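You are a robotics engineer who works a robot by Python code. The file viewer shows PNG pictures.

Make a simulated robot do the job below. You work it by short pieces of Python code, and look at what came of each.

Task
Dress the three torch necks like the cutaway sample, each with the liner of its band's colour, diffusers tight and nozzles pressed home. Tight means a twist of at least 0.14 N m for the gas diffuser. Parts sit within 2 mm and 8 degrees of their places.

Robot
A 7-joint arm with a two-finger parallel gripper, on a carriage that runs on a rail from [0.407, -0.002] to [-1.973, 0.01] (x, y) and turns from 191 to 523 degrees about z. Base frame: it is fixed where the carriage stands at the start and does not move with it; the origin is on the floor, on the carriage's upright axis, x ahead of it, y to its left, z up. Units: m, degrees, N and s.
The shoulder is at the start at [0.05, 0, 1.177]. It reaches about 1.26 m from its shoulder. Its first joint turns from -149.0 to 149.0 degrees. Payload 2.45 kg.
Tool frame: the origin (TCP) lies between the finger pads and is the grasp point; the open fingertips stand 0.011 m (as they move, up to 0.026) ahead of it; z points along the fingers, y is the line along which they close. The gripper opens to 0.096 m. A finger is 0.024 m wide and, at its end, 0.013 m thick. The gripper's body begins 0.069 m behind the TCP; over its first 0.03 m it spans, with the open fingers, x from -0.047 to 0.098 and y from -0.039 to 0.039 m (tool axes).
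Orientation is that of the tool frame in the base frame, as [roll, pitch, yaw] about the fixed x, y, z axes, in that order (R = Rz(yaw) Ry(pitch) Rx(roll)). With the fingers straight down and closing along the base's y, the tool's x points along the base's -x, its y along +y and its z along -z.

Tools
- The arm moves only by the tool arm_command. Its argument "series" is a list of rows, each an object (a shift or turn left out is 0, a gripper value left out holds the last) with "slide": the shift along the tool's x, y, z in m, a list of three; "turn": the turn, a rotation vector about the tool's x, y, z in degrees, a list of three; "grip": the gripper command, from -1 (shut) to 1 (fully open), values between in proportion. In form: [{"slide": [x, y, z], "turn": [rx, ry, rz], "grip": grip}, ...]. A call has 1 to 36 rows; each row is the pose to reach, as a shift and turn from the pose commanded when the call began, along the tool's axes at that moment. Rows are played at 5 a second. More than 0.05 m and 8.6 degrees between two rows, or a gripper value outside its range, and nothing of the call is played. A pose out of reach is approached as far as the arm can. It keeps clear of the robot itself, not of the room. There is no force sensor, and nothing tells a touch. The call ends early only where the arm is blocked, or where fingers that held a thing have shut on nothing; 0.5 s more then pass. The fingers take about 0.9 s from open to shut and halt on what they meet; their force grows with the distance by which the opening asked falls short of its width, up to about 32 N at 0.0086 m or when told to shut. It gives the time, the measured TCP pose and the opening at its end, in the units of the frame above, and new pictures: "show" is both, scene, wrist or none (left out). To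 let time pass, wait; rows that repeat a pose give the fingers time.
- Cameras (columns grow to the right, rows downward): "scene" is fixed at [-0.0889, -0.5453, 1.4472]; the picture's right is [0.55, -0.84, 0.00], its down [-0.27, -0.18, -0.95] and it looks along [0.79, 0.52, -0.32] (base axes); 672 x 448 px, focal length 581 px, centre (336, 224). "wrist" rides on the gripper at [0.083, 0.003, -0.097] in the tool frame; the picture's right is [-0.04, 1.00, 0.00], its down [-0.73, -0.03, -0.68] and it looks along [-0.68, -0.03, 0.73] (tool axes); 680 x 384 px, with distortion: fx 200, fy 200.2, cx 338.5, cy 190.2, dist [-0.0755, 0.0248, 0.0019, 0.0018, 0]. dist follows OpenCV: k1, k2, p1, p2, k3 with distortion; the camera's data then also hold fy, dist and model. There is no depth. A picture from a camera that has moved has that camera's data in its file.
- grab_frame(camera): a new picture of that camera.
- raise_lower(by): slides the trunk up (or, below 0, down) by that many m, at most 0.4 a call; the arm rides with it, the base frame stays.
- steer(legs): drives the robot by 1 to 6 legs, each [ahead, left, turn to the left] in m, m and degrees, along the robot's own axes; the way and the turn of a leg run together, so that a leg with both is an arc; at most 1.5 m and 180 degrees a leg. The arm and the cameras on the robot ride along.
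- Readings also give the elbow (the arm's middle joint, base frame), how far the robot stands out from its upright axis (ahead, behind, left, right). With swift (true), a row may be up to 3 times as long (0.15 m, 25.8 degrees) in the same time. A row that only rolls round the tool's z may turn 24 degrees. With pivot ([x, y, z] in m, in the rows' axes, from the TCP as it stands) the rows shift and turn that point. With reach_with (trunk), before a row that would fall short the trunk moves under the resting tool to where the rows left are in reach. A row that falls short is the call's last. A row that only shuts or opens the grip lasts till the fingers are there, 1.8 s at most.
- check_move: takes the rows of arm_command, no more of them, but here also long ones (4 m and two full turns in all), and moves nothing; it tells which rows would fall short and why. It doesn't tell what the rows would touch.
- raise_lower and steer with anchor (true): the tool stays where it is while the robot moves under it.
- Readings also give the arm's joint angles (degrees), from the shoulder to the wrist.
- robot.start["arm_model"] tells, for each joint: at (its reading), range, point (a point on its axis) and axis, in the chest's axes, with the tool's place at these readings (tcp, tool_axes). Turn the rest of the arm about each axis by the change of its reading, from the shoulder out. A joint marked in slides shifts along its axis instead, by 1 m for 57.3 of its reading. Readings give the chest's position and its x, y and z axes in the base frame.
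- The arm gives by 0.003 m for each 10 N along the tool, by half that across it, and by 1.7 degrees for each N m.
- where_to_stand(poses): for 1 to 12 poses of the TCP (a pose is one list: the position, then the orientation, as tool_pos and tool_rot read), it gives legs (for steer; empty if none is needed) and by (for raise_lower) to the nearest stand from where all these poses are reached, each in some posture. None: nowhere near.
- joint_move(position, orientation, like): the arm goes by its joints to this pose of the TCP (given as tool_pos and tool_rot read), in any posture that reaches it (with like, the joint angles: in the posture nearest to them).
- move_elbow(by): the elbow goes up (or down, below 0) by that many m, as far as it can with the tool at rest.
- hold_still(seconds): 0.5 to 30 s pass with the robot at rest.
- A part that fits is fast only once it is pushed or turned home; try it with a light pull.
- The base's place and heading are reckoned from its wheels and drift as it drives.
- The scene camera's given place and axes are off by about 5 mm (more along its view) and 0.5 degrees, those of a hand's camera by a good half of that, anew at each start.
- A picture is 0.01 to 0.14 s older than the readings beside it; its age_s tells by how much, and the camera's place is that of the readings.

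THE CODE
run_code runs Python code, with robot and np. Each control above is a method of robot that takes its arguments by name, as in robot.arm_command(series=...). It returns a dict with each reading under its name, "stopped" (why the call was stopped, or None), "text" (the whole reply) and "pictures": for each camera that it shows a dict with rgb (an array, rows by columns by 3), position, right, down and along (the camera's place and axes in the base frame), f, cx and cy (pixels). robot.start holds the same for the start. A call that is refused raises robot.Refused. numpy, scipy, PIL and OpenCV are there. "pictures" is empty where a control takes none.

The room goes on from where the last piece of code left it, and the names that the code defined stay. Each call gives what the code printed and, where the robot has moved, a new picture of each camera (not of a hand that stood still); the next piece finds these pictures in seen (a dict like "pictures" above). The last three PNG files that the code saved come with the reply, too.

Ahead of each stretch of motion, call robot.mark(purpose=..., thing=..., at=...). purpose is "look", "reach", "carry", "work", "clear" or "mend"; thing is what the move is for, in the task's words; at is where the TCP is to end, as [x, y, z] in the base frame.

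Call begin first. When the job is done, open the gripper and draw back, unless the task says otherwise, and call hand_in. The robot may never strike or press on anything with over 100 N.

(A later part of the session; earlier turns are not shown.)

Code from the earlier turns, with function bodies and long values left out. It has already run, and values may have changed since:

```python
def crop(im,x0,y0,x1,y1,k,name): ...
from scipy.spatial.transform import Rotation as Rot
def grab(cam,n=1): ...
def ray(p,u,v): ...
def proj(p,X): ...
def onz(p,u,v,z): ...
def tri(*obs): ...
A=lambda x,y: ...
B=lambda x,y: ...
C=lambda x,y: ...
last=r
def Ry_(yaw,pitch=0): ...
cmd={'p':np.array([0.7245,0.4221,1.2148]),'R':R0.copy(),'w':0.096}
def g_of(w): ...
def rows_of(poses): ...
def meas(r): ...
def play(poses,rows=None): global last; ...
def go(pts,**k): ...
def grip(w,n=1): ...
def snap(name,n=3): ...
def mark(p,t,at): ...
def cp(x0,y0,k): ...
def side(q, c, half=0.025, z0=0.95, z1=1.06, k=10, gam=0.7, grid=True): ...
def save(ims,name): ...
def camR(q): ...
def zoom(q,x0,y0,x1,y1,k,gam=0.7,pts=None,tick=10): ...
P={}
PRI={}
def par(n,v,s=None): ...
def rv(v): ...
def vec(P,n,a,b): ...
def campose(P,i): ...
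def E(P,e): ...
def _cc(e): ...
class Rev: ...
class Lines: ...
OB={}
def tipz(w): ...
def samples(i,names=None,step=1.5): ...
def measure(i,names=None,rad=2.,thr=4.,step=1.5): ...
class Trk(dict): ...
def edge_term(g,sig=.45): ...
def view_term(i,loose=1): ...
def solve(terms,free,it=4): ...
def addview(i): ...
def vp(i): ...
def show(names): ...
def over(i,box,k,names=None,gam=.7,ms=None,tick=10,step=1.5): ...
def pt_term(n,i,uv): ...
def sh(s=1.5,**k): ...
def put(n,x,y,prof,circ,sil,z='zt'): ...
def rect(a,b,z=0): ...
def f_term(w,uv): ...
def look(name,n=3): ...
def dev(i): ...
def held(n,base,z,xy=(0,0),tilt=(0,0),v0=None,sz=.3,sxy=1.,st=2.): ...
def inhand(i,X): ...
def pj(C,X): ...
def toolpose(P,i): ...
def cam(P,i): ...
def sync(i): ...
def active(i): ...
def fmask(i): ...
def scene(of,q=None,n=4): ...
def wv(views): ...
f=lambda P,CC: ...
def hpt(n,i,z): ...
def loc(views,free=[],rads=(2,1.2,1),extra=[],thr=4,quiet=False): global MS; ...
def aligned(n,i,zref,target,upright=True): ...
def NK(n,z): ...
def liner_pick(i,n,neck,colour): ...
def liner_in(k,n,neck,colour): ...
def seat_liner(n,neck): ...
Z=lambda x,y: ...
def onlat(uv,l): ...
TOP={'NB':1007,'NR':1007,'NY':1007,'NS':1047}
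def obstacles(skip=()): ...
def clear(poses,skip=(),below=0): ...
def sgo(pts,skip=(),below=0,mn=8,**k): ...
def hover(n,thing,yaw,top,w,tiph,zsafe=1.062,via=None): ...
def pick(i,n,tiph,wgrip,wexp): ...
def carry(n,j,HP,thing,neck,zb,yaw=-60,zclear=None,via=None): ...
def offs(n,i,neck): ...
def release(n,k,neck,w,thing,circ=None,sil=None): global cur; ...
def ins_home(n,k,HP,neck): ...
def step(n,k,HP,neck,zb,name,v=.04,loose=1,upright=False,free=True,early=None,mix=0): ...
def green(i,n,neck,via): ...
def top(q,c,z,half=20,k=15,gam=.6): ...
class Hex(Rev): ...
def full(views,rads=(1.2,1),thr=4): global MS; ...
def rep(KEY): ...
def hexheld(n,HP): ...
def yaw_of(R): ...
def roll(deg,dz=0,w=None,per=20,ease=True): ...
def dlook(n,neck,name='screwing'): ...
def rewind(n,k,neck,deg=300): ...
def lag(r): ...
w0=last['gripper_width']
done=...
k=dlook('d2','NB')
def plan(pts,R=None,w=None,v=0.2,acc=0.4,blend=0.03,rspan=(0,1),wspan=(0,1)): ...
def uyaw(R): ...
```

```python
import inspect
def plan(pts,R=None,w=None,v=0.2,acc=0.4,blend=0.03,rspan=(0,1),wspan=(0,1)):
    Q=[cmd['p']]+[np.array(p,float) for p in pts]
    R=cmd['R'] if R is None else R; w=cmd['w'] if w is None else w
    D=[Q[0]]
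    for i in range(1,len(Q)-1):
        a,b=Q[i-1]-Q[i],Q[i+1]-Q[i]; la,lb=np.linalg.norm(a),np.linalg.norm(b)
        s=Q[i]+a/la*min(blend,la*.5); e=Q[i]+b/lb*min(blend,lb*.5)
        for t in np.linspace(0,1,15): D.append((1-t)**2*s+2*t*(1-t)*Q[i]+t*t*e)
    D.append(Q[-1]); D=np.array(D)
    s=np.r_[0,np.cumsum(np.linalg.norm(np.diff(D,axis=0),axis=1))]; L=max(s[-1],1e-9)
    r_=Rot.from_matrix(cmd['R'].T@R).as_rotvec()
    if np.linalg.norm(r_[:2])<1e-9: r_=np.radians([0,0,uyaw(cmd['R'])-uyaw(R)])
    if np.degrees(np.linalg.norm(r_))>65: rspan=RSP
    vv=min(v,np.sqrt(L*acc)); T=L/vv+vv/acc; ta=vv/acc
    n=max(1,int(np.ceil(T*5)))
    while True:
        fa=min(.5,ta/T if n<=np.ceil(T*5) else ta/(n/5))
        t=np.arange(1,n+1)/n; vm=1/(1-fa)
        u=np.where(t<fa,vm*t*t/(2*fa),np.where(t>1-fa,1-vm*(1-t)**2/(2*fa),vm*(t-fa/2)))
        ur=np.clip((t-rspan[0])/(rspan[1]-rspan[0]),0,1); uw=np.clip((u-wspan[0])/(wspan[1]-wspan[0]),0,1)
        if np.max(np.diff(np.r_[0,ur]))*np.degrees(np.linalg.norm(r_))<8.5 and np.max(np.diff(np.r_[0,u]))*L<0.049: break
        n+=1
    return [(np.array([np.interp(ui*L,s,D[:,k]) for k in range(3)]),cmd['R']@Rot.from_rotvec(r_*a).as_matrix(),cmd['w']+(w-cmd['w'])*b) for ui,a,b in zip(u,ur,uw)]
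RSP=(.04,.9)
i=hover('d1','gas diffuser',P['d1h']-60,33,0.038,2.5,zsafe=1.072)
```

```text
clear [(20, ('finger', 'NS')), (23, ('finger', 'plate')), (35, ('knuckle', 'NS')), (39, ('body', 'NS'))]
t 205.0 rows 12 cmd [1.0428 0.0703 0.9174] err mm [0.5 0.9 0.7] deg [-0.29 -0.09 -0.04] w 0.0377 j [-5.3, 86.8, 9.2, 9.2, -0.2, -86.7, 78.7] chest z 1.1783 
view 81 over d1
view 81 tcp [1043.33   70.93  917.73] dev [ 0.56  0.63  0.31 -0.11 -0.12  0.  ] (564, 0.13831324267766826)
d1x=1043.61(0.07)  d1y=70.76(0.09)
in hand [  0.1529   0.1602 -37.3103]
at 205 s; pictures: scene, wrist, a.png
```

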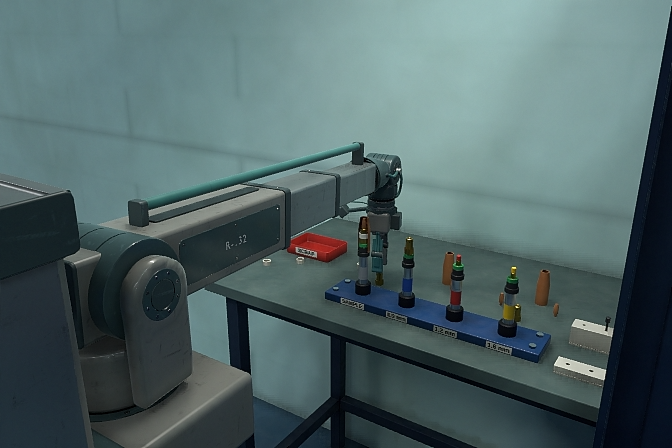

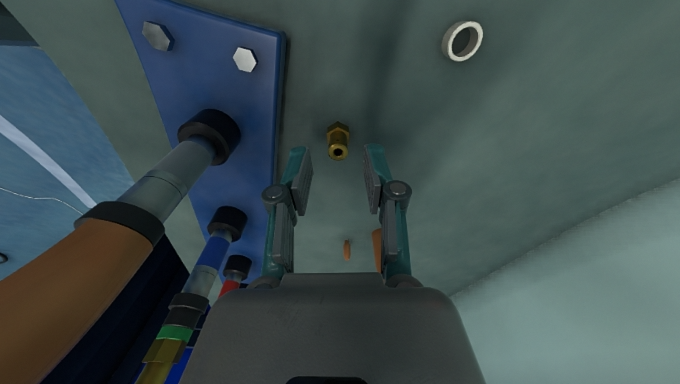

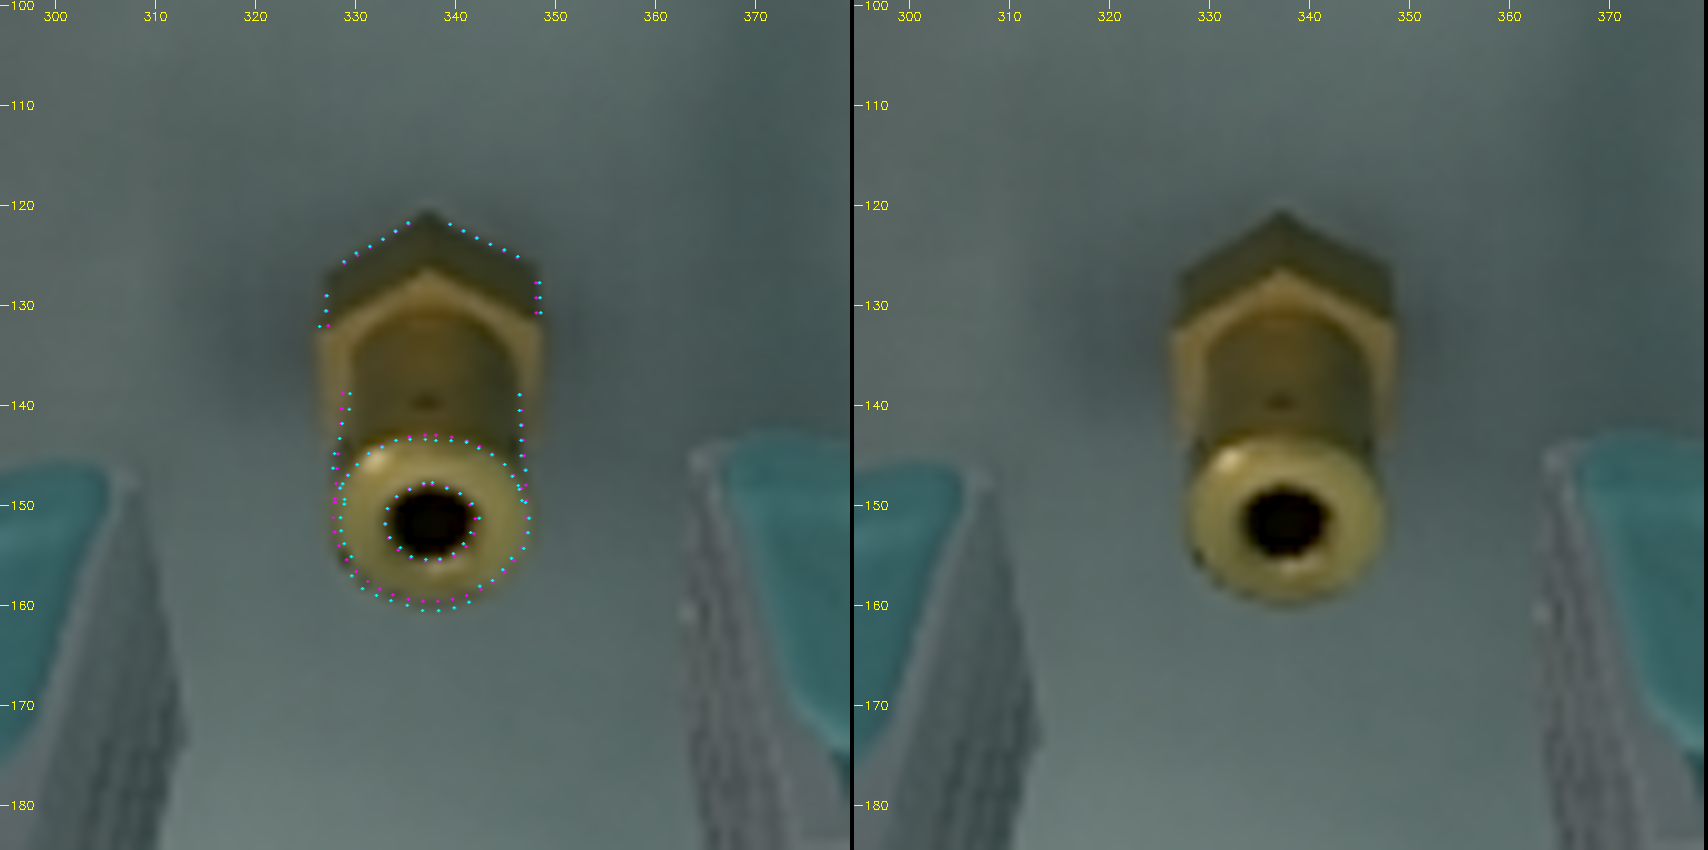

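```python
print(np.round(OB['Sd2'].frame(P,81)[0],1))
assert clear([(cmd['p']-[0,0,.039],cmd['R'],cmd['w'])],skip=('d1',))>=10
def diff_on(i,n,neck,yaw,via=None):
    j,HP=pick(i,n,2.5,0.0,0.019); HP=hexheld(n,HP)
    par('H'+n+'a',.001,.2); par('H'+n+'b',.001,.2)
    loc([j],HP[:2],rads=(1.5,1))
    k=carry(n,j,HP,'gas diffuser',neck,1010,yaw=yaw,via=via)
    assert np.linalg.norm(offs(n,k,neck))<1.5
    k=step(n,k,HP,neck,999,'diffuser over liner',v=.015,loose=4,early=.8,mix=.2)
    assert hpt(n,k,0)[2]<1000.3 and np.linalg.norm(offs(n,k,neck))<1
    k=step(n,k,HP,neck,989.5,'diffuser on thread',v=.012,loose=6,early=.6,mix=.2)
    return k,HP
RSP=(.24,.95)
k,HP=diff_on(81,'d1','NR',115,via=[[1.02,-0.06]])
```

```text
[946.9 -50.1 986.9]
clear [(12, ('boom', 'NS')), (15, ('knuckle', 'plate')), (16, ('finger', 'plate')), (39, ('body', 'NS'))]
t 206.4 rows 5 cmd [1.0432 0.0702 0.8788] err mm [-0.3  0.4  1.7] deg [-0.16 -0.15 -0.14] w 0.0377 j [-5.3, 84.1, 9.2, 9.2, -0.2, -83.9, 78.7] chest z 1.1783 
t 207.1 rows 1 cmd [1.0432 0.0702 0.8788] err mm [-0.3  0.3  1.5] deg [-0.16 -0.15 -0.14] w 0.0185 j [-5.3, 84.0, 9.2, 9.2, -0.2, -83.9, 78.7] chest z 1.1783 
view 82 d1 gripped
at grasp [  0.1794  -0.1682 -32.1259] dev [0.4547 0.8673 0.7349]
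view 82 tcp [1043.65   71.04  879.55] dev [ 0.46  0.87  0.73 -0.11 -0.13 -0.04] (595, 0.1365163564473249)
Hd1x=0.44(0.08)  Hd1y=-0.04(0.07)
clear [(13, ('boom', 'NS')), (18, ('knuckle', 'plate')), (21, ('finger', 'plate')), (24, ('finger', 'NB'))]
t 214.2 rows 32 cmd [ 0.9455 -0.1611  1.0419] err mm [ 2.   1.5 -0.2] deg [-0.05 -0.13  0.3 ] w 0.0185 j [13.3, 96.7, 6.9, 6.9, 0.0, -96.5, -128.5] chest z 1.1783 
view 83 d1 over NR
view 83 tcp [ 945.97 -160.01 1042.24] dev [ 0.48  1.13  0.32 -0.03 -0.15  0.33] (522, 0.1477034478179648)
Hd1x=0.35(0.19)  Hd1y=-0.05(0.11)  Hd1z=-31.98(0.19)  Hd1a=-0.01(0.19)  Hd1b=0.12(0.18)  Hd1h=0.26(2.47)
part ref at [ 945.95 -159.68 1010.26] off [-0.27  0.39  0.26] lean [-0.21  0.13]
part ref at [ 945.95 -159.68 1010.26] off [-0.27  0.39 11.26] lean [-0.21  0.13]
t 215.5 rows 5 cmd [ 0.9457 -0.1614  1.0307] err mm [0.9 1.1 1.3] deg [-0.05 -0.13  0.2 ] w 0.0185 j [13.4, 95.8, 6.9, 6.9, 0.0, -95.7, -128.5] chest z 1.1783 
view 84 diffuser over liner
view 84 tcp [ 945.93 -160.97 1031.74] dev [ 0.25  0.46  1.08 -0.01 -0.12  0.27] (511, 0.1525199676101594)
Hd1x=0.27(0.18)  Hd1y=-0.04(0.11)  Hd1z=-31.96(0.19)  Hd1a=0.01(0.18)  Hd1b=0.17(0.18)  Hd1h=0.39(2.33)
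part ref at [ 945.92 -160.71  999.78] off [-0.3  -0.64  0.78] lean [-0.19  0.17]
part ref at [ 945.92 -160.71  999.78] off [-0.3  -0.64 10.28] lean [-0.19  0.17]
t 216.7 rows 6 cmd [ 0.9459 -0.1608  1.0204] err mm [0. 1. 4.] deg [-0.05 -0.13  0.2 ] w 0.0185 j [13.3, 95.1, 6.9, 6.9, -0.1, -95.0, -128.4] chest z 1.1784 
view 85 diffuser on thread
view 85 tcp [ 945.85 -160.21 1024.09] dev [-0.    0.61  3.71 -0.07 -0.13  0.27] (516, 0.13743158241408743)
Hd1x=0.09(0.19)  Hd1y=-0.15(0.11)  Hd1z=-31.93(0.19)  Hd1a=-0.00(0.18)  Hd1b=0.17(0.18)  Hd1h=0.50(2.39)
part ref at [ 946.02 -160.11  992.16] off [-0.2  -0.04  2.66] lean [-0.21  0.23]
at 217 s; pictures: scene, wrist, a.png
```

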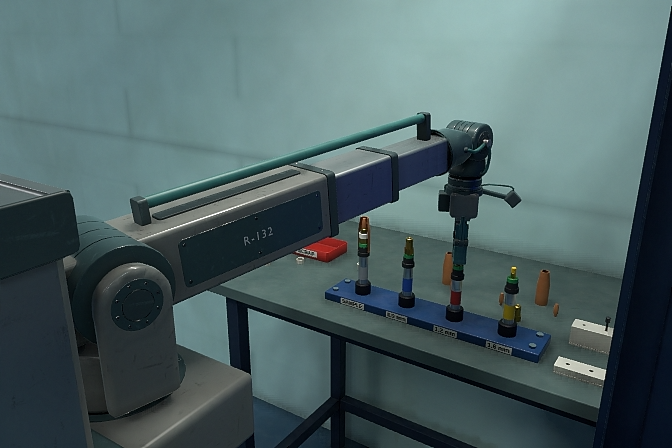

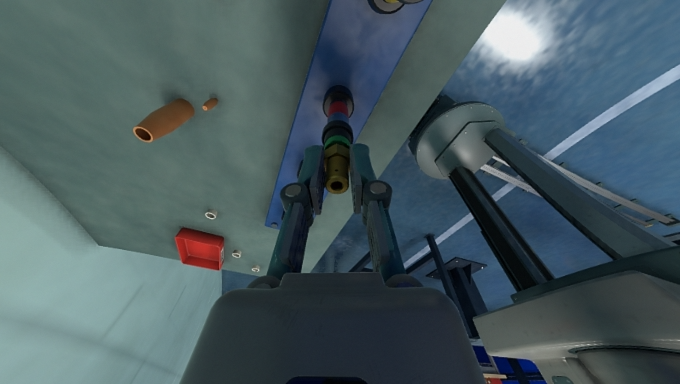

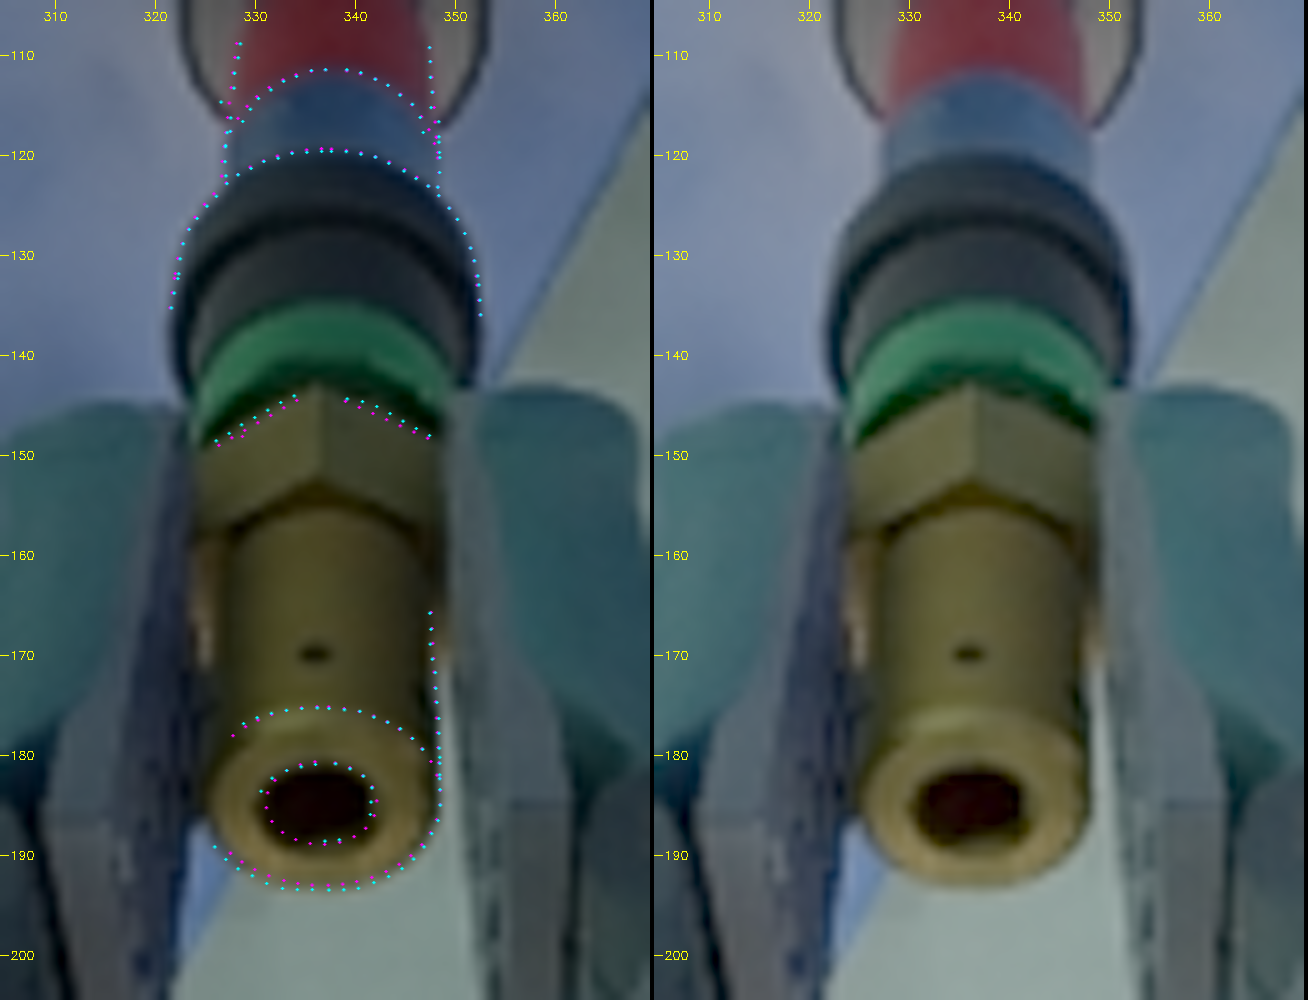

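```python
def screw4(n,neck):
    mark('work','gas diffuser',NK(neck,1017.5)/1e3)
    first=round(166-last['joint angles'][6]); roll(first,dz=-1,per=23.5); k=dlook(n,neck); tot=first
    assert hpt(n,k,0)[2]<991.6
    for _ in range(3):
        k=rewind(n,k,neck); roll(300,dz=1.1,per=23.5); k=dlook(n,neck); tot+=300
        assert lag(last)<.55
    return k,tot
k,tot=screw4('d1','NR'); print(tot)
```

```text
t 220.2 rows 14 cmd [ 0.9459 -0.1608  1.0214] err mm [0.4 1.6 1.1] deg [ 0.  -0.2  0.2] w 0.0185 j [13.3, 95.1, 6.9, 6.9, 0.1, -95.0, 165.6] chest z 1.1783 
view 86 screwing
view 86 tcp [ 946.06 -160.36 1022.63] dev [ 0.21  0.47  1.25  0.09 -0.18  0.25] (813, 0.1618426188143796)
Hd1x=0.05(0.07)  Hd1y=-0.13(0.07)  Hd1h=0.57(2.19)
yaw -178.75 part [ -0.11  -0.11 990.7 ]
t 224.7 rows 17 cmd [ 0.9455 -0.1606  1.0215] err mm [-0.1  0.7  1.1] deg [ 0.19 -0.12  0.1 ] w 0.0185 j [13.3, 95.0, 6.9, 6.9, 0.1, -94.9, -134.4] chest z 1.1783 
view 87 regrip
regrip [ -0.3598  -0.3228 -31.2221]
t 228.2 rows 14 cmd [ 0.9455 -0.1606  1.0204] err mm [ 1.6 -0.9 -0.4] deg [0.1 0.  0.1] w 0.0185 j [13.3, 94.9, 6.9, 6.9, 0.1, -95.0, 165.7] chest z 1.1783 
view 88 screwing
view 88 tcp [ 945.82 -160.39 1020.47] dev [0.31 0.18 0.07 0.1  0.1  0.1 ] (816, 0.14873465520215862)
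Hd1x=0.04(0.08)  Hd1y=-0.13(0.07)  Hd1h=0.47(2.40)
yaw -178.9 part [ -0.49  -0.14 989.25]
t 233.1 rows 17 cmd [ 0.9455 -0.1606  1.02  ] err mm [1.2 1.2 0.2] deg [ 0.05 -0.09  0.1 ] w 0.0185 j [13.3, 94.8, 6.9, 6.9, 0.1, -94.8, -134.3] chest z 1.1783 
view 89 regrip
regrip [ -0.1926  -0.3456 -30.7278]
t 236.6 rows 14 cmd [ 0.9455 -0.1606  1.0189] err mm [ 1.2  0.9 -0.7] deg [0.2 0.  0.2] w 0.0185 j [13.3, 94.8, 6.9, 6.9, 0.1, -94.8, 165.6] chest z 1.1783 
view 90 screwing
view 90 tcp [ 945.95 -160.36 1018.6 ] dev [ 0.44  0.2  -0.35  0.07  0.01  0.22] (829, 0.14725099581437778)
Hd1x=0.43(0.07)  Hd1y=-0.14(0.06)  Hd1h=0.27(2.07)
yaw -178.78 part [ -0.7   -0.13 987.87]
t 241.3 rows 17 cmd [ 0.9455 -0.1606  1.0187] err mm [ 0.2  1.2 -0.1] deg [-0.17 -0.1   0.1 ] w 0.0185 j [13.2, 94.8, 6.8, 6.8, 0.0, -94.7, -134.3] chest z 1.1783 
view 91 regrip
regrip [ -1.0867  -0.3478 -30.9774]
t 244.8 rows 14 cmd [ 0.9455 -0.1606  1.0176] err mm [-0.7  0.6  0.5] deg [-0.  -0.  -0.2] w 0.0185 j [13.3, 94.7, 6.8, 6.8, 0.0, -94.6, 165.9] chest z 1.1783 
view 92 screwing
view 92 tcp [ 945.05 -160.36 1017.33] dev [-0.47  0.21 -0.24  0.04 -0.07 -0.13] (808, 0.15004344614701515)
Hd1x=-0.50(0.10)  Hd1y=-0.04(0.07)  Hd1h=-0.71(2.21)
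yaw -179.13 part [ -0.63  -0.22 986.36]
1194
at 245 s; pictures: scene, wrist, a.png
```

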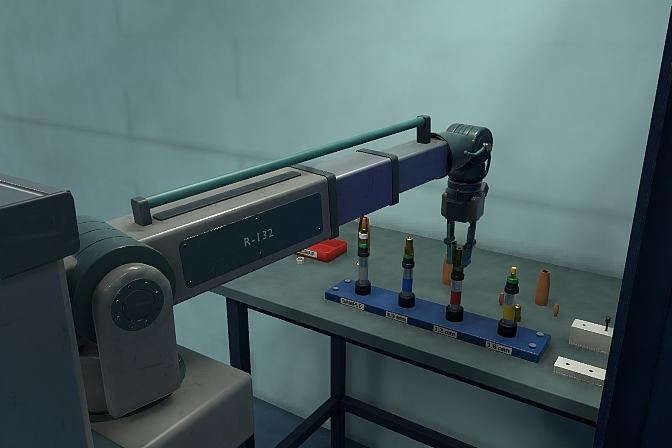

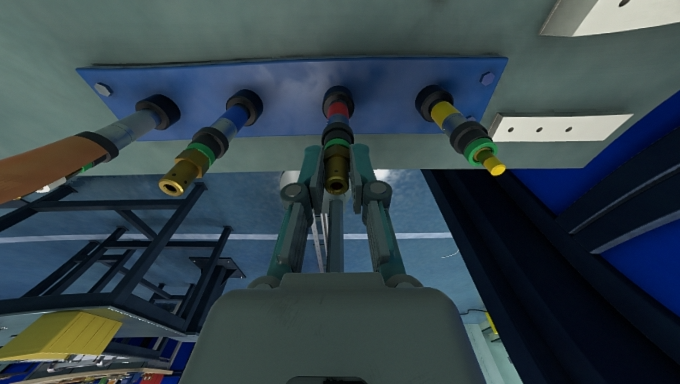

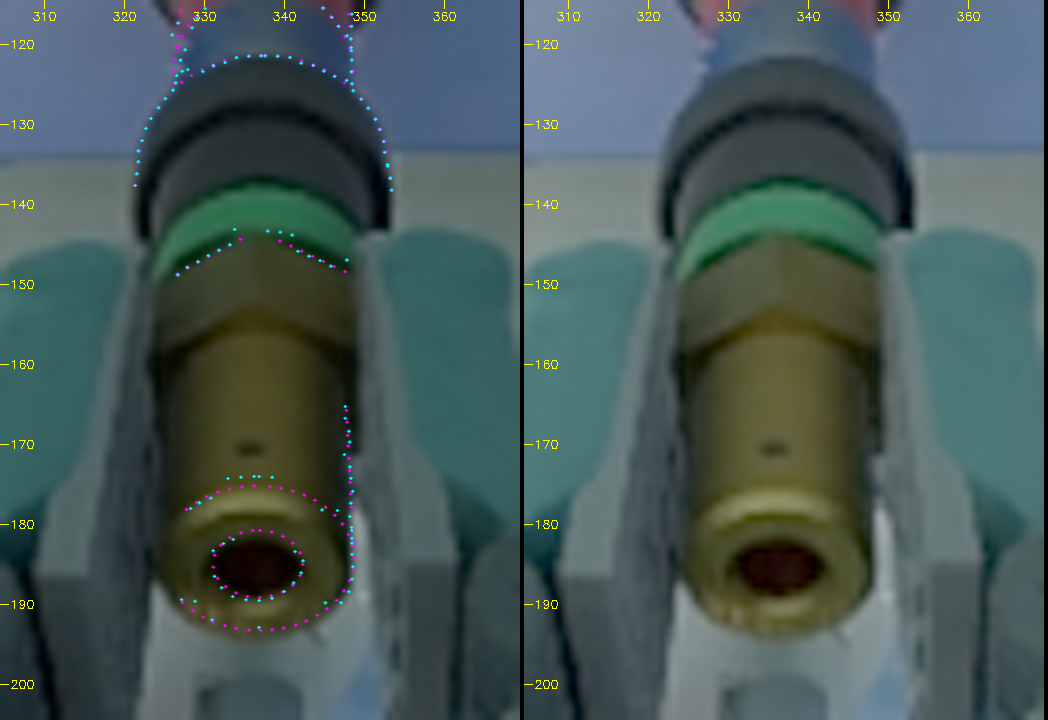

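```python
def onaxis(n,k,neck):
    PRI['H'+n+'z']=(P['H'+n+'z'],3); PRI['H'+n+'x']=(0,2)
    def f(P_,CC): return (OB['H'+n].frame(P_,k)[0]-NK(neck,0))[:2],1/.05,None
    loc([k],['H'+n+c for c in 'xyz'],rads=(1.5,1.2,1),extra=[f],thr=3,quiet=True); print('on-axis z',hpt(n,k,0)[2])
def tighten(n,k,neck,tot):
    onaxis(n,k,neck); k=rewind(n,k,neck); w0=last['gripper_width']; d=1425-tot
    r=roll(d,dz=d*1.1/300,per=20); tot+=d
    while lag(r)<.62 and r['gripper_width']<w0+.0003 and r['joint angles'][6]<160:
        d=min(20 if lag(r)<.4 else 10,169-r['joint angles'][6]); r=roll(d,dz=d*1.1/300,per=7,ease=False); tot+=d
    print('total',tot); k=dlook(n,neck); onaxis(n,k,neck); return k
k=tighten('d1',k,'NR',tot)
```

```text
on-axis z 987.8167368560569
t 249.3 rows 17 cmd [ 0.9455 -0.1606  1.0186] err mm [ 1.4  1.3 -1.2] deg [-0.02  0.22  0.1 ] w 0.0185 j [13.2, 94.7, 6.9, 6.9, -0.1, -94.9, -134.3] chest z 1.1783 
view 93 regrip
regrip [ -0.8773  -0.3294 -30.5662]
t 252.7 rows 13 cmd [ 0.9455 -0.1606  1.0178] err mm [1.1 0.6 0.2] deg [-0.19  0.07  0.1 ] w 0.0185 j [13.3, 94.7, 6.8, 6.8, -0.1, -94.6, 96.7] chest z 1.1783 
t 253.8 rows 3 cmd [ 0.9455 -0.1606  1.0177] err mm [0.9 0.8 0.3] deg [-0.22  0.05  0.  ] w 0.0185 j [13.2, 94.7, 6.8, 6.8, -0.2, -94.6, 116.8] chest z 1.1783 
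t 255.1 rows 3 cmd [ 0.9455 -0.1606  1.0176] err mm [0.8 1.  0.3] deg [-0.17 -0.1   0.4 ] w 0.0185 j [13.3, 94.7, 6.8, 6.8, -0.1, -94.5, 136.4] chest z 1.1783 
t 256.2 rows 3 cmd [ 0.9455 -0.1606  1.0175] err mm [ 0.8 -0.5  0.3] deg [-0.23  0.16  0.9 ] w 0.0194 j [13.2, 94.6, 6.9, 6.9, -0.2, -94.7, 155.9] chest z 1.1783 
total 1485
view 94 screwing
view 94 tcp [ 946.05 -160.21 1017.21] dev [ 0.53  0.36 -0.34 -0.21  0.1   1.  ] (928, 0.15883459294855695)
Hd1x=-0.35(0.09)  Hd1y=0.01(0.07)  Hd1h=-0.83(2.46)
yaw -169.0 part [  0.13  -0.19 986.65]
on-axis z 987.1971158417908
at 256 s; pictures: scene, wrist, a.png
```

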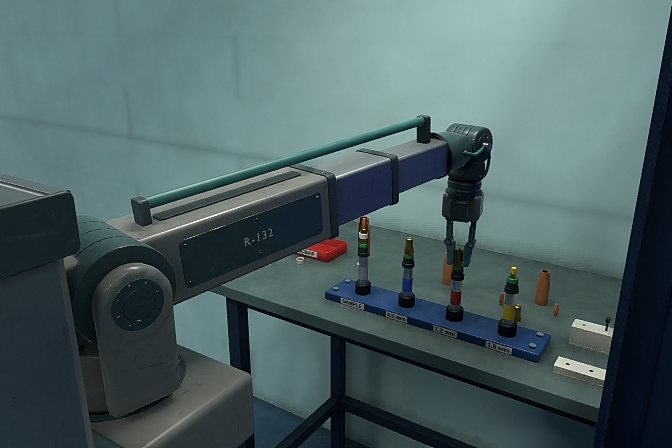

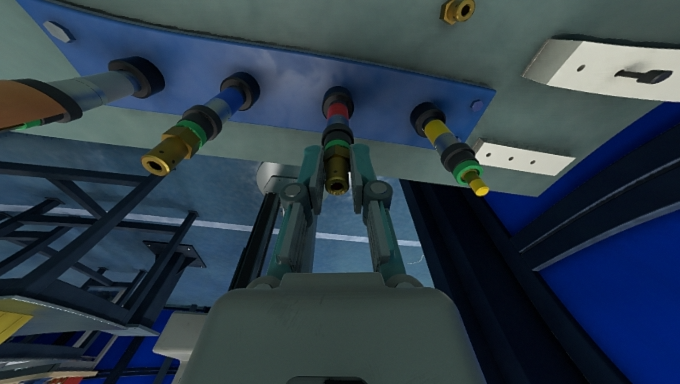

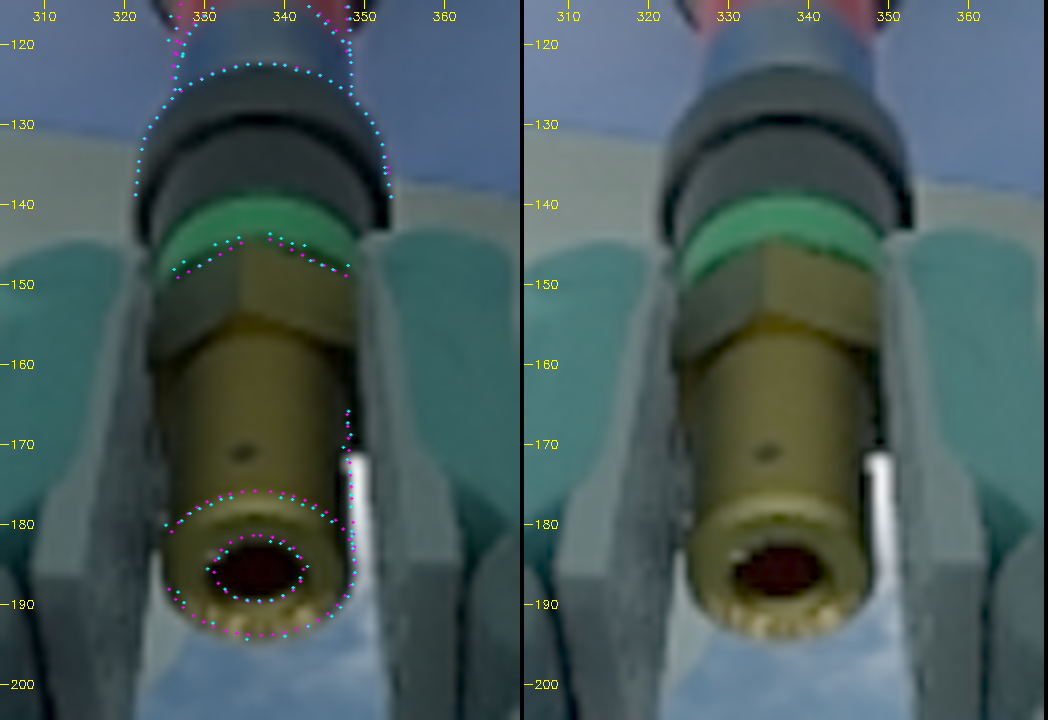

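```python
release('d1',k,'NR',0.038,'gas diffuser',circ=[3,4],sil=[2]); TOP['NR']=1020; OB['Sd1'].pol={4:1}
for n in('Sd1','Sd2'): par(n+'z',987.1,.3)
RSP=(.04,.9)
i=hover('d3','gas diffuser',P['d3h']-120,33,0.038,2.5,zsafe=1.072)
assert np.linalg.norm(inhand(i,NK('d3',880))[:2])<3 and clear([(cmd['p']-[0,0,.039],cmd['R'],cmd['w'])],skip=('d3',))>=10
RSP=(.06,.96)
k,HP=diff_on(i,'d3','NY',100)
```

```text
t 257.0 rows 1 cmd [ 0.9455 -0.1606  1.0175] err mm [ 1.1 -0.3  0.3] deg [-0.18 -0.13 -0.  ] w 0.0378 j [13.3, 94.7, 6.8, 6.8, 0.0, -94.5, 156.8] chest z 1.1783 
clear [(26, ('finger', 'plate')), (40, ('body', 'NY')), (44, ('knuckle', 'NY')), (46, ('finger', 't1'))]
t 260.1 rows 13 cmd [ 1.0471 -0.26    0.9174] err mm [ 1.1  2.2 -0.4] deg [-0.03 -0.1   0.18] w 0.0378 j [18.4, 86.9, 10.4, 10.4, 0.0, -87.0, 87.3] chest z 1.1783 
view 95 over d3
view 95 tcp [1047.51 -259.35  917.01] dev [ 0.42  0.67 -0.41 -0.01  0.03  0.17] (978, 0.18563662715226467)
d3x=1047.85(0.08)  d3y=-259.57(0.08)
in hand [  0.1088   0.3992 -36.5885]
clear [(18, ('knuckle', 'plate')), (21, ('finger', 'plate')), (38, ('knuckle', 't1')), (40, ('body', 'NY'))]
t 261.6 rows 5 cmd [ 1.0476 -0.2603  0.8795] err mm [0.1 0.3 0.8] deg [-0.03 -0.1   0.18] w 0.0378 j [18.4, 84.4, 10.5, 10.5, 0.0, -84.4, 87.3] chest z 1.1783 
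t 262.5 rows 1 cmd [ 1.0476 -0.2603  0.8795] err mm [0.2 0.3 0.6] deg [-0.03 -0.1   0.18] w 0.0183 j [18.4, 84.4, 10.5, 10.5, 0.0, -84.3, 87.3] chest z 1.1783 
view 96 d3 gripped
at grasp [ -0.3553  -0.3341 -32.0346] dev [ 0.4725  0.2672 -0.0766]
view 96 tcp [1048.05 -260.03  879.46] dev [ 0.48  0.26 -0.08  0.02 -0.05  0.14] (965, 0.1681956790403088)
Hd3x=-0.19(0.07)  Hd3y=-0.24(0.08)
clear [(21, ('camera', 'NR')), (22, ('knuckle', 'plate')), (25, ('finger', 'plate')), (36, ('finger', 't1'))]
t 268.3 rows 27 cmd [ 0.9444 -0.2706  1.0418] err mm [1.8 0.9 0.1] deg [ 0.1   0.02 -0.2 ] w 0.0183 j [21.8, 96.3, 7.9, 7.9, 0.1, -96.4, -121.5] chest z 1.1783 
view 97 d3 over NY
view 97 tcp [ 945.02 -270.07 1041.7 ] dev [ 0.64  0.55 -0.13  0.14  0.04 -0.12] (701, 0.13467129313574844)
Hd3x=-0.22(0.19)  Hd3y=-0.10(0.11)  Hd3z=-31.91(0.19)  Hd3a=-0.03(0.19)  Hd3b=0.12(0.18)  Hd3h=-0.22(2.47)
part ref at [ 945.13 -270.19 1009.79] off [-0.39 -0.08 -0.21] lean [-0.01 -0.03]
part ref at [ 945.13 -270.19 1009.79] off [-0.39 -0.08 10.79] lean [-0.01 -0.03]
t 269.7 rows 5 cmd [ 0.9447 -0.2706  1.031 ] err mm [ 2.3  0.7 -0.8] deg [ 0.1   0.02 -0.2 ] w 0.0183 j [21.8, 95.5, 7.8, 7.8, 0.1, -95.6, -121.5] chest z 1.1783 
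view 98 diffuser over liner
view 98 tcp [ 945.41 -269.82 1031.1 ] dev [ 0.68  0.74  0.05  0.15  0.03 -0.16] (698, 0.13271988373629764)
Hd3x=-0.16(0.20)  Hd3y=-0.08(0.11)  Hd3z=-31.93(0.19)  Hd3a=-0.02(0.19)  Hd3b=0.09(0.19)  Hd3h=-0.42(2.63)
part ref at [ 945.5  -269.89  999.16] off [-0.02  0.22  0.16] lean [-0.   -0.06]
part ref at [ 945.5  -269.89  999.16] off [-0.02  0.22  9.66] lean [-0.   -0.06]
t 271.0 rows 5 cmd [ 0.9447 -0.2708  1.0214] err mm [1.6 2.3 3.5] deg [ 0.1   0.02 -0.2 ] w 0.0183 j [21.8, 94.9, 7.8, 7.8, 0.1, -95.0, -121.5] chest z 1.1784 
view 99 diffuser on thread
view 99 tcp [ 945.19 -269.74 1023.92] dev [ 0.48  1.03  2.54  0.15  0.05 -0.16] (722, 0.1234349996355878)
Hd3x=-0.48(0.18)  Hd3y=-0.11(0.11)  Hd3z=-31.87(0.19)  Hd3a=-0.01(0.18)  Hd3b=0.21(0.18)  Hd3h=0.52(2.34)
part ref at [ 945.35 -270.11  992.05] off [-0.17  0.    2.55] lean [0.   0.06]
at 271 s; pictures: scene, wrist, a.png
```

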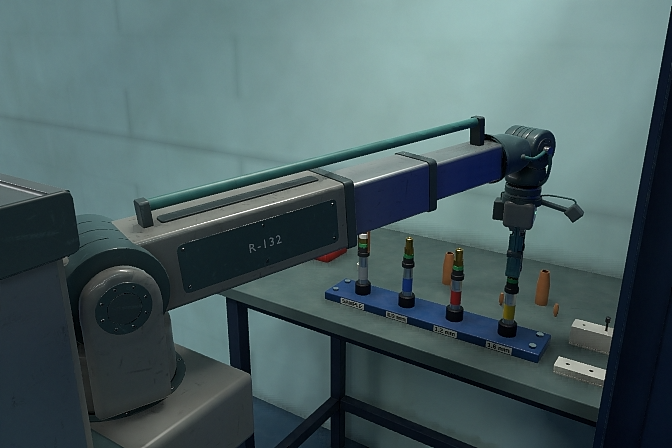

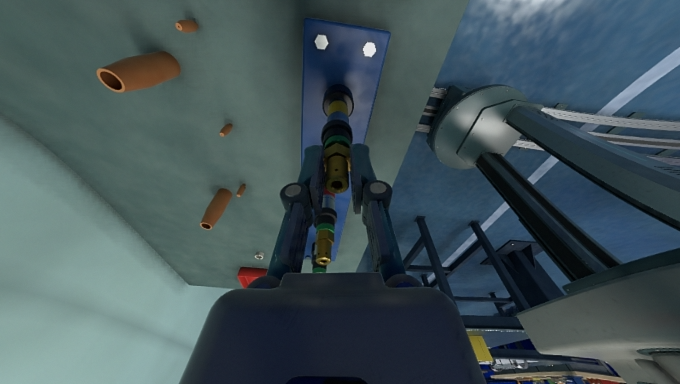

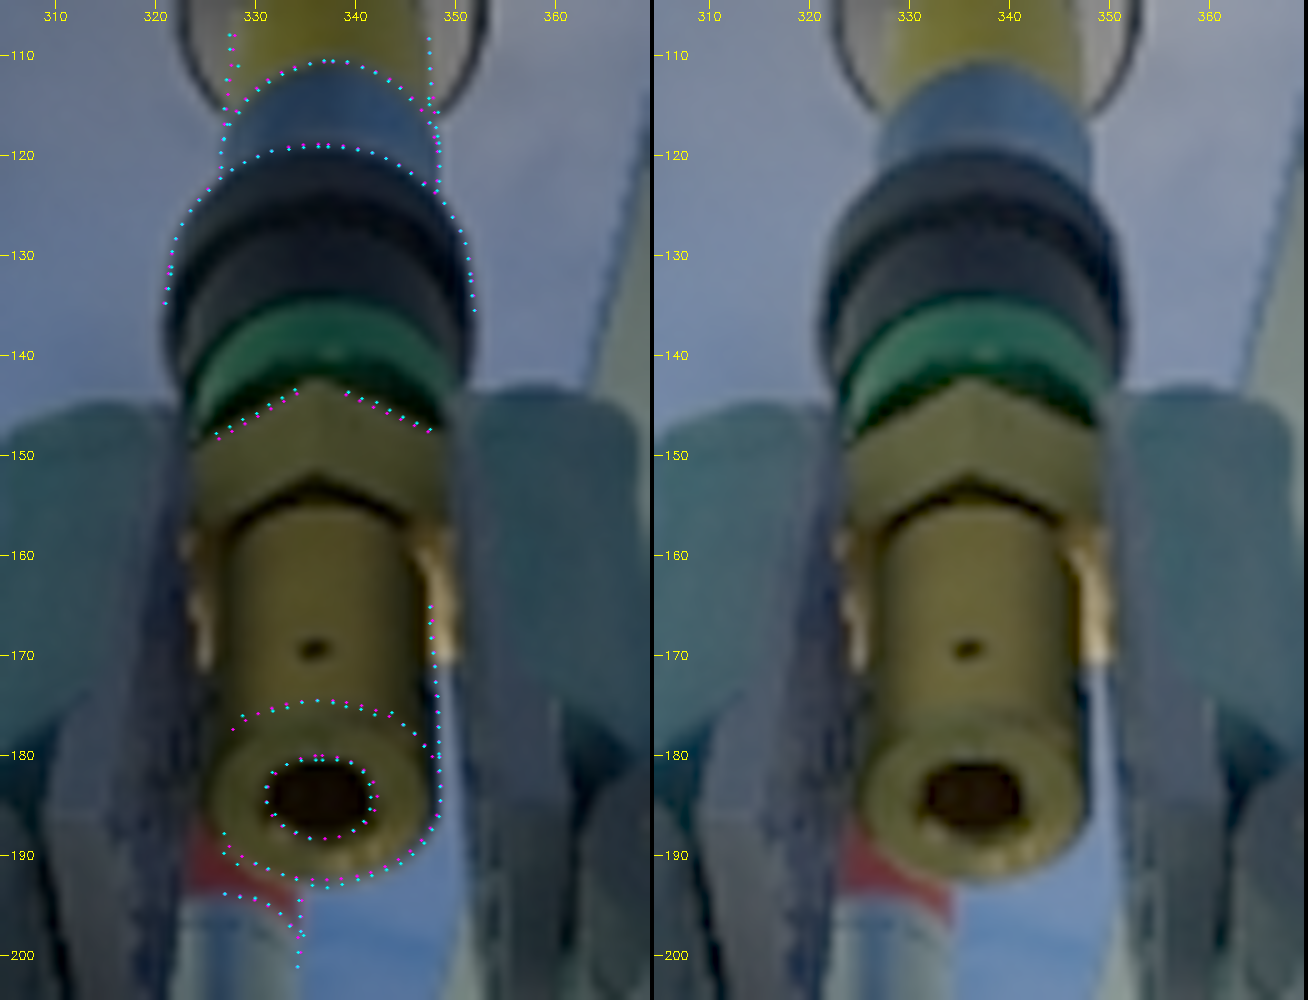

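```python
n,neck='d3','NY'
mark('work','gas diffuser',NK(neck,1017.5)/1e3)
tot=round(167-last['joint angles'][6]); roll(tot,dz=-.3,per=23.5); k=dlook(n,neck)
assert hpt(n,k,0)[2]<991.6
for _ in range(3):
    onaxis(n,k,neck); k=rewind(n,k,neck); roll(300,dz=1.1,per=23.5); k=dlook(n,neck); tot+=300
    assert lag(last)<.55
onaxis(n,k,neck); k=rewind(n,k,neck); w0=last['gripper_width']; d=1452-tot
r=roll(d,dz=d*1.1/300,per=20); tot+=d
while lag(r)<.65 and r['gripper_width']<w0+.0003 and r['joint angles'][6]<165:
    d=min(10,170-r['joint angles'][6]); r=roll(d,per=5,ease=False); tot+=d
print('total',tot); k=dlook(n,neck); onaxis(n,k,neck)
```

```text
t 274.6 rows 14 cmd [ 0.9447 -0.2708  1.0217] err mm [0.6 0.7 0.8] deg [ 0.01  0.1  -0.  ] w 0.0183 j [21.7, 94.9, 7.8, 7.8, -0.1, -95.0, 166.3] chest z 1.1783 
view 100 screwing
view 100 tcp [ 945.04 -270.26 1022.76] dev [ 0.33  0.51  1.08 -0.03  0.1   0.06] (817, 0.15051275364449043)
Hd3x=-0.41(0.07)  Hd3y=-0.09(0.07)  Hd3h=0.56(2.36)
yaw 172.05 part [ -0.13  -0.12 990.89]
on-axis z 991.1334278359714
t 279.1 rows 17 cmd [ 0.9448 -0.2706  1.0219] err mm [0.4 0.8 0.8] deg [ 0.22 -0.02  0.1 ] w 0.0183 j [21.8, 94.8, 7.8, 7.8, 0.2, -94.8, -133.9] chest z 1.1783 
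view 101 regrip
regrip [ -0.2113  -0.2223 -30.8125]
t 282.6 rows 14 cmd [ 0.9448 -0.2706  1.0208] err mm [0.7 1.  0.4] deg [0.11 0.09 0.1 ] w 0.0183 j [21.8, 94.7, 7.8, 7.8, 0.1, -94.9, 166.2] chest z 1.1783 
view 102 screwing
view 102 tcp [ 945.24 -270.31 1020.74] dev [ 0.41  0.3  -0.09  0.1   0.06  0.1 ] (815, 0.15825171787351244)
Hd3x=-0.24(0.07)  Hd3y=-0.13(0.07)  Hd3h=0.07(2.12)
yaw 172.1 part [ -0.07  -0.05 989.93]
on-axis z 990.1722054489065
t 287.1 rows 17 cmd [ 0.9448 -0.2706  1.021 ] err mm [0.7 0.9 0. ] deg [ 0.04 -0.09  0.1 ] w 0.0183 j [21.8, 94.7, 7.8, 7.8, 0.1, -94.7, -133.9] chest z 1.1783 
view 103 regrip
regrip [ -0.1167  -0.2675 -30.4778]
t 290.6 rows 14 cmd [ 0.9448 -0.2706  1.0199] err mm [0.5 0.4 0.7] deg [ 0.  -0.   0.2] w 0.0183 j [21.8, 94.6, 7.8, 7.8, 0.1, -94.7, 166.1] chest z 1.1783 
view 104 screwing
view 104 tcp [ 945.38 -270.33 1019.53] dev [ 0.56  0.29 -0.34  0.09 -0.03  0.21] (826, 0.1578787929377353)
Hd3x=-0.23(0.07)  Hd3y=-0.13(0.06)  Hd3h=0.49(1.87)
yaw 172.21 part [  0.11  -0.06 989.05]
on-axis z 989.0336468747646
t 295.3 rows 17 cmd [ 0.9448 -0.2706  1.0198] err mm [0.4 0.2 0.6] deg [0.19 0.08 0.1 ] w 0.0183 j [21.8, 94.6, 7.8, 7.8, 0.1, -94.8, -133.8] chest z 1.1783 
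view 105 regrip
regrip [ -0.1274  -0.3223 -30.298 ]
t 298.8 rows 14 cmd [ 0.9448 -0.2706  1.0187] err mm [0.5 0.7 0.6] deg [-0.07  0.21  0.2 ] w 0.0183 j [21.7, 94.5, 7.8, 7.8, -0.1, -94.7, 166.2] chest z 1.1783 
view 106 screwing
view 106 tcp [ 945.48 -270.27 1018.32] dev [ 0.65  0.35 -0.42 -0.07  0.12  0.21] (833, 0.1447555015914762)
Hd3x=-0.02(0.07)  Hd3y=-0.07(0.07)  Hd3h=0.52(2.18)
yaw 172.21 part [ -0.08  -0.12 988.02]
on-axis z 988.201437631957
t 303.3 rows 17 cmd [ 0.9448 -0.2706  1.019 ] err mm [0.3 0.5 0.3] deg [0.15 0.17 0.2 ] w 0.0183 j [21.8, 94.5, 7.8, 7.8, 0.0, -94.7, -133.9] chest z 1.1783 
view 107 regrip
regrip [ -0.0843  -0.2538 -30.382 ]
t 307.0 rows 15 cmd [ 0.9448 -0.2706  1.018 ] err mm [ 1.5  1.1 -0.3] deg [-0.14  0.04  0.3 ] w 0.0183 j [21.7, 94.5, 7.8, 7.8, -0.2, -94.5, 130.0] chest z 1.1783 
t 307.9 rows 2 cmd [ 0.9448 -0.2706  1.018 ] err mm [ 1.5  1.1 -0.3] deg [-0.13  0.06  0.4 ] w 0.0183 j [21.7, 94.5, 7.8, 7.8, -0.2, -94.5, 140.0] chest z 1.1783 
t 308.9 rows 2 cmd [ 0.9448 -0.2706  1.018 ] err mm [ 1.5  1.  -0.3] deg [-0.11  0.08  0.6 ] w 0.0183 j [21.7, 94.4, 7.8, 7.8, -0.1, -94.5, 149.7] chest z 1.1783 
t 309.9 rows 2 cmd [ 0.9448 -0.2706  1.018 ] err mm [ 1.6  1.  -0.4] deg [-0.2   0.11  1.  ] w 0.0185 j [21.7, 94.4, 7.8, 7.8, -0.1, -94.6, 159.4] chest z 1.1783 
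total 1482
view 108 screwing
view 108 tcp [ 945.61 -270.22 1017.42] dev [ 0.79  0.39 -0.61 -0.08  0.16  1.  ] (868, 0.1249305205232331)
Hd3x=-0.05(0.07)  Hd3y=-0.10(0.07)  Hd3h=0.79(2.23)
yaw 179.0 part [  0.06  -0.05 987.04]
on-axis z 987.015788428717
at 310 s; pictures: scene, wrist, a.png
```

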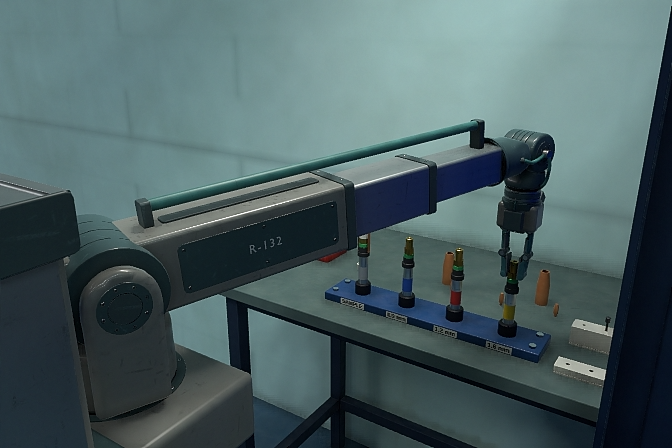

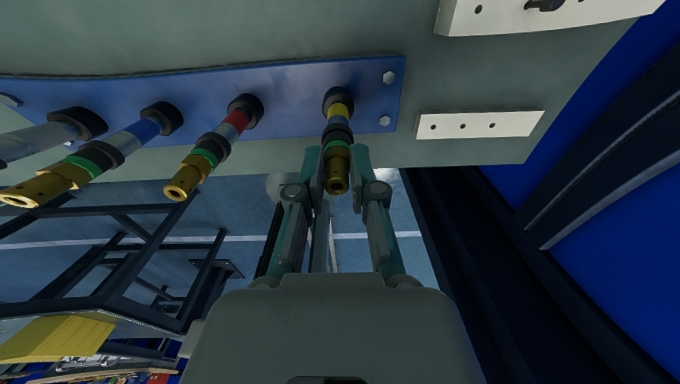

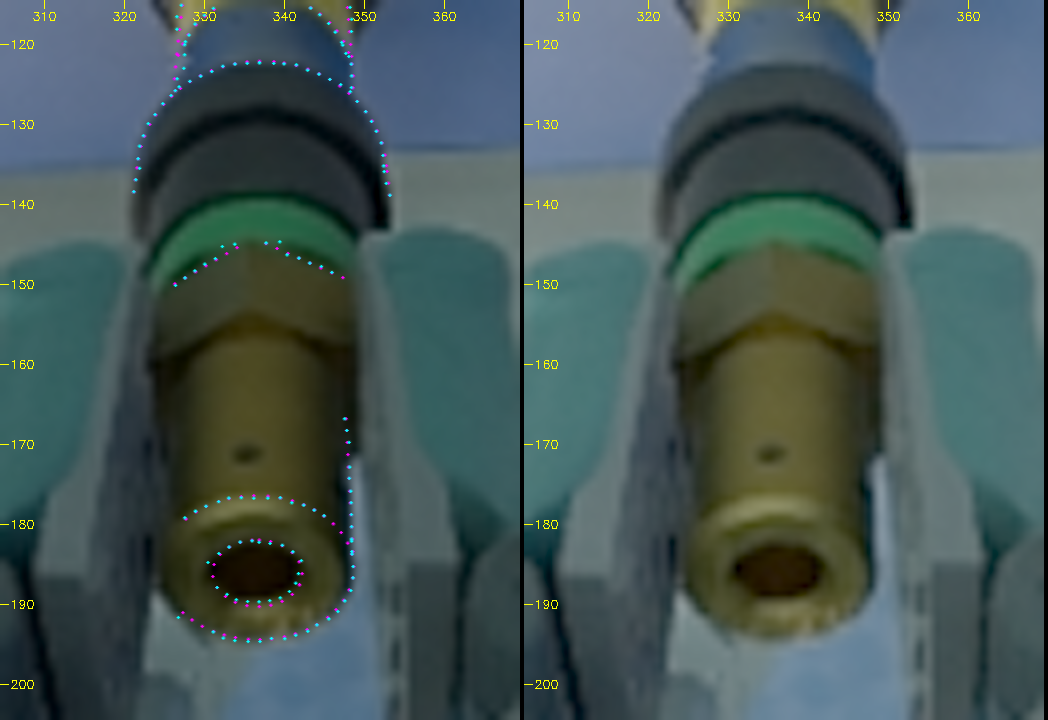

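```python
release('d3',k,'NY',0.038,'gas diffuser',circ=[3,4],sil=[2]); TOP['NY']=1020; OB['Sd3'].pol={4:1}; par('Sd3z',987.1,.3)
RSP=(.08,.85)
i=hover('w3','white ring',-80,11,0.038,2,zsafe=1.075)
assert np.linalg.norm(inhand(i,NK('w3',858))[:2])<3
j,HP=pick(i,'w3',2,0.015,0.0212); par('Hw3a',.001,.3); par('Hw3b',.001,.3)
OB['Hw3'].circ=[0,1,2]
loc([j],HP[:2],rads=(1,1))
k=carry('w3',j,HP,'white ring','NY',1023)
```

```text
t 310.6 rows 1 cmd [ 0.9448 -0.2706  1.018 ] err mm [ 1.5  0.9 -0.4] deg [-0.1  0.  -0. ] w 0.0374 j [21.7, 94.4, 7.8, 7.8, -0.1, -94.6, 160.4] chest z 1.1783 
clear [(26, ('finger', 'NR')), (34, ('boom', 'NS')), (39, ('finger', 'NB')), (56, ('knuckle', 'NR'))]
t 315.1 rows 20 cmd [1.1045 0.158  0.8954] err mm [0.9 0.6 1.2] deg [-0.05 -0.31  0.  ] w 0.0374 j [-10.8, 85.7, 11.3, 11.3, -0.1, -85.5, 90.9] chest z 1.1783 
view 109 over w3
view 109 tcp [1105.64  158.98  896.23] dev [ 1.18  1.02  0.8  -0.08 -0.21 -0.03] (334, 0.17272499462294)
w3x=1105.84(0.17)  w3y=158.66(0.17)
in hand [  0.2764   0.0162 -37.8056]
t 316.2 rows 3 cmd [1.1048 0.1577 0.8778] err mm [-0.1  1.   0.8] deg [-0.05 -0.31 -0.1 ] w 0.0374 j [-10.8, 84.5, 11.3, 11.3, -0.1, -84.3, 90.9] chest z 1.1783 
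t 317.4 rows 1 cmd [1.1048 0.1577 0.8778] err mm [-0.1  1.   0.7] deg [-0.05 -0.31 -0.1 ] w 0.0214 j [-10.8, 84.5, 11.3, 11.3, -0.1, -84.2, 90.9] chest z 1.1783 
view 110 w3 gripped
at grasp [  0.3226   0.0758 -30.9757] dev [0.7547 1.3343 0.5787]
view 110 tcp [1105.56  158.99  878.4 ] dev [ 0.76  1.33  0.58 -0.06 -0.27 -0.02] (337, 0.19867724402981302)
Hw3x=0.46(0.06)  Hw3y=-0.13(0.07)
clear [(18, ('part', 'NR')), (19, ('finger', 'NR')), (22, ('boom', 'NS')), (39, ('finger', 'NB'))]
t 321.9 rows 20 cmd [ 0.9445 -0.2703  1.0538] err mm [0.9 1.  0.5] deg [ 0.14 -0.04 -0.2 ] w 0.0214 j [21.8, 97.3, 7.9, 7.9, 0.1, -97.4, 38.4] chest z 1.1783 
view 111 w3 over NY
view 111 tcp [ 944.8  -269.82 1054.55] dev [ 0.27  0.48  0.77  0.1  -0.02 -0.08] (676, 0.13854760922840195)
Hw3x=0.63(0.14)  Hw3y=-0.09(0.09)  Hw3z=-31.01(0.19)  Hw3a=0.04(0.29)  Hw3b=-0.10(0.27)
part ref at [ 945.05 -270.36 1023.54] off [-0.47 -0.25  0.54] lean [-0.11 -0.03]
at 322 s; pictures: scene, wrist, a.png
```

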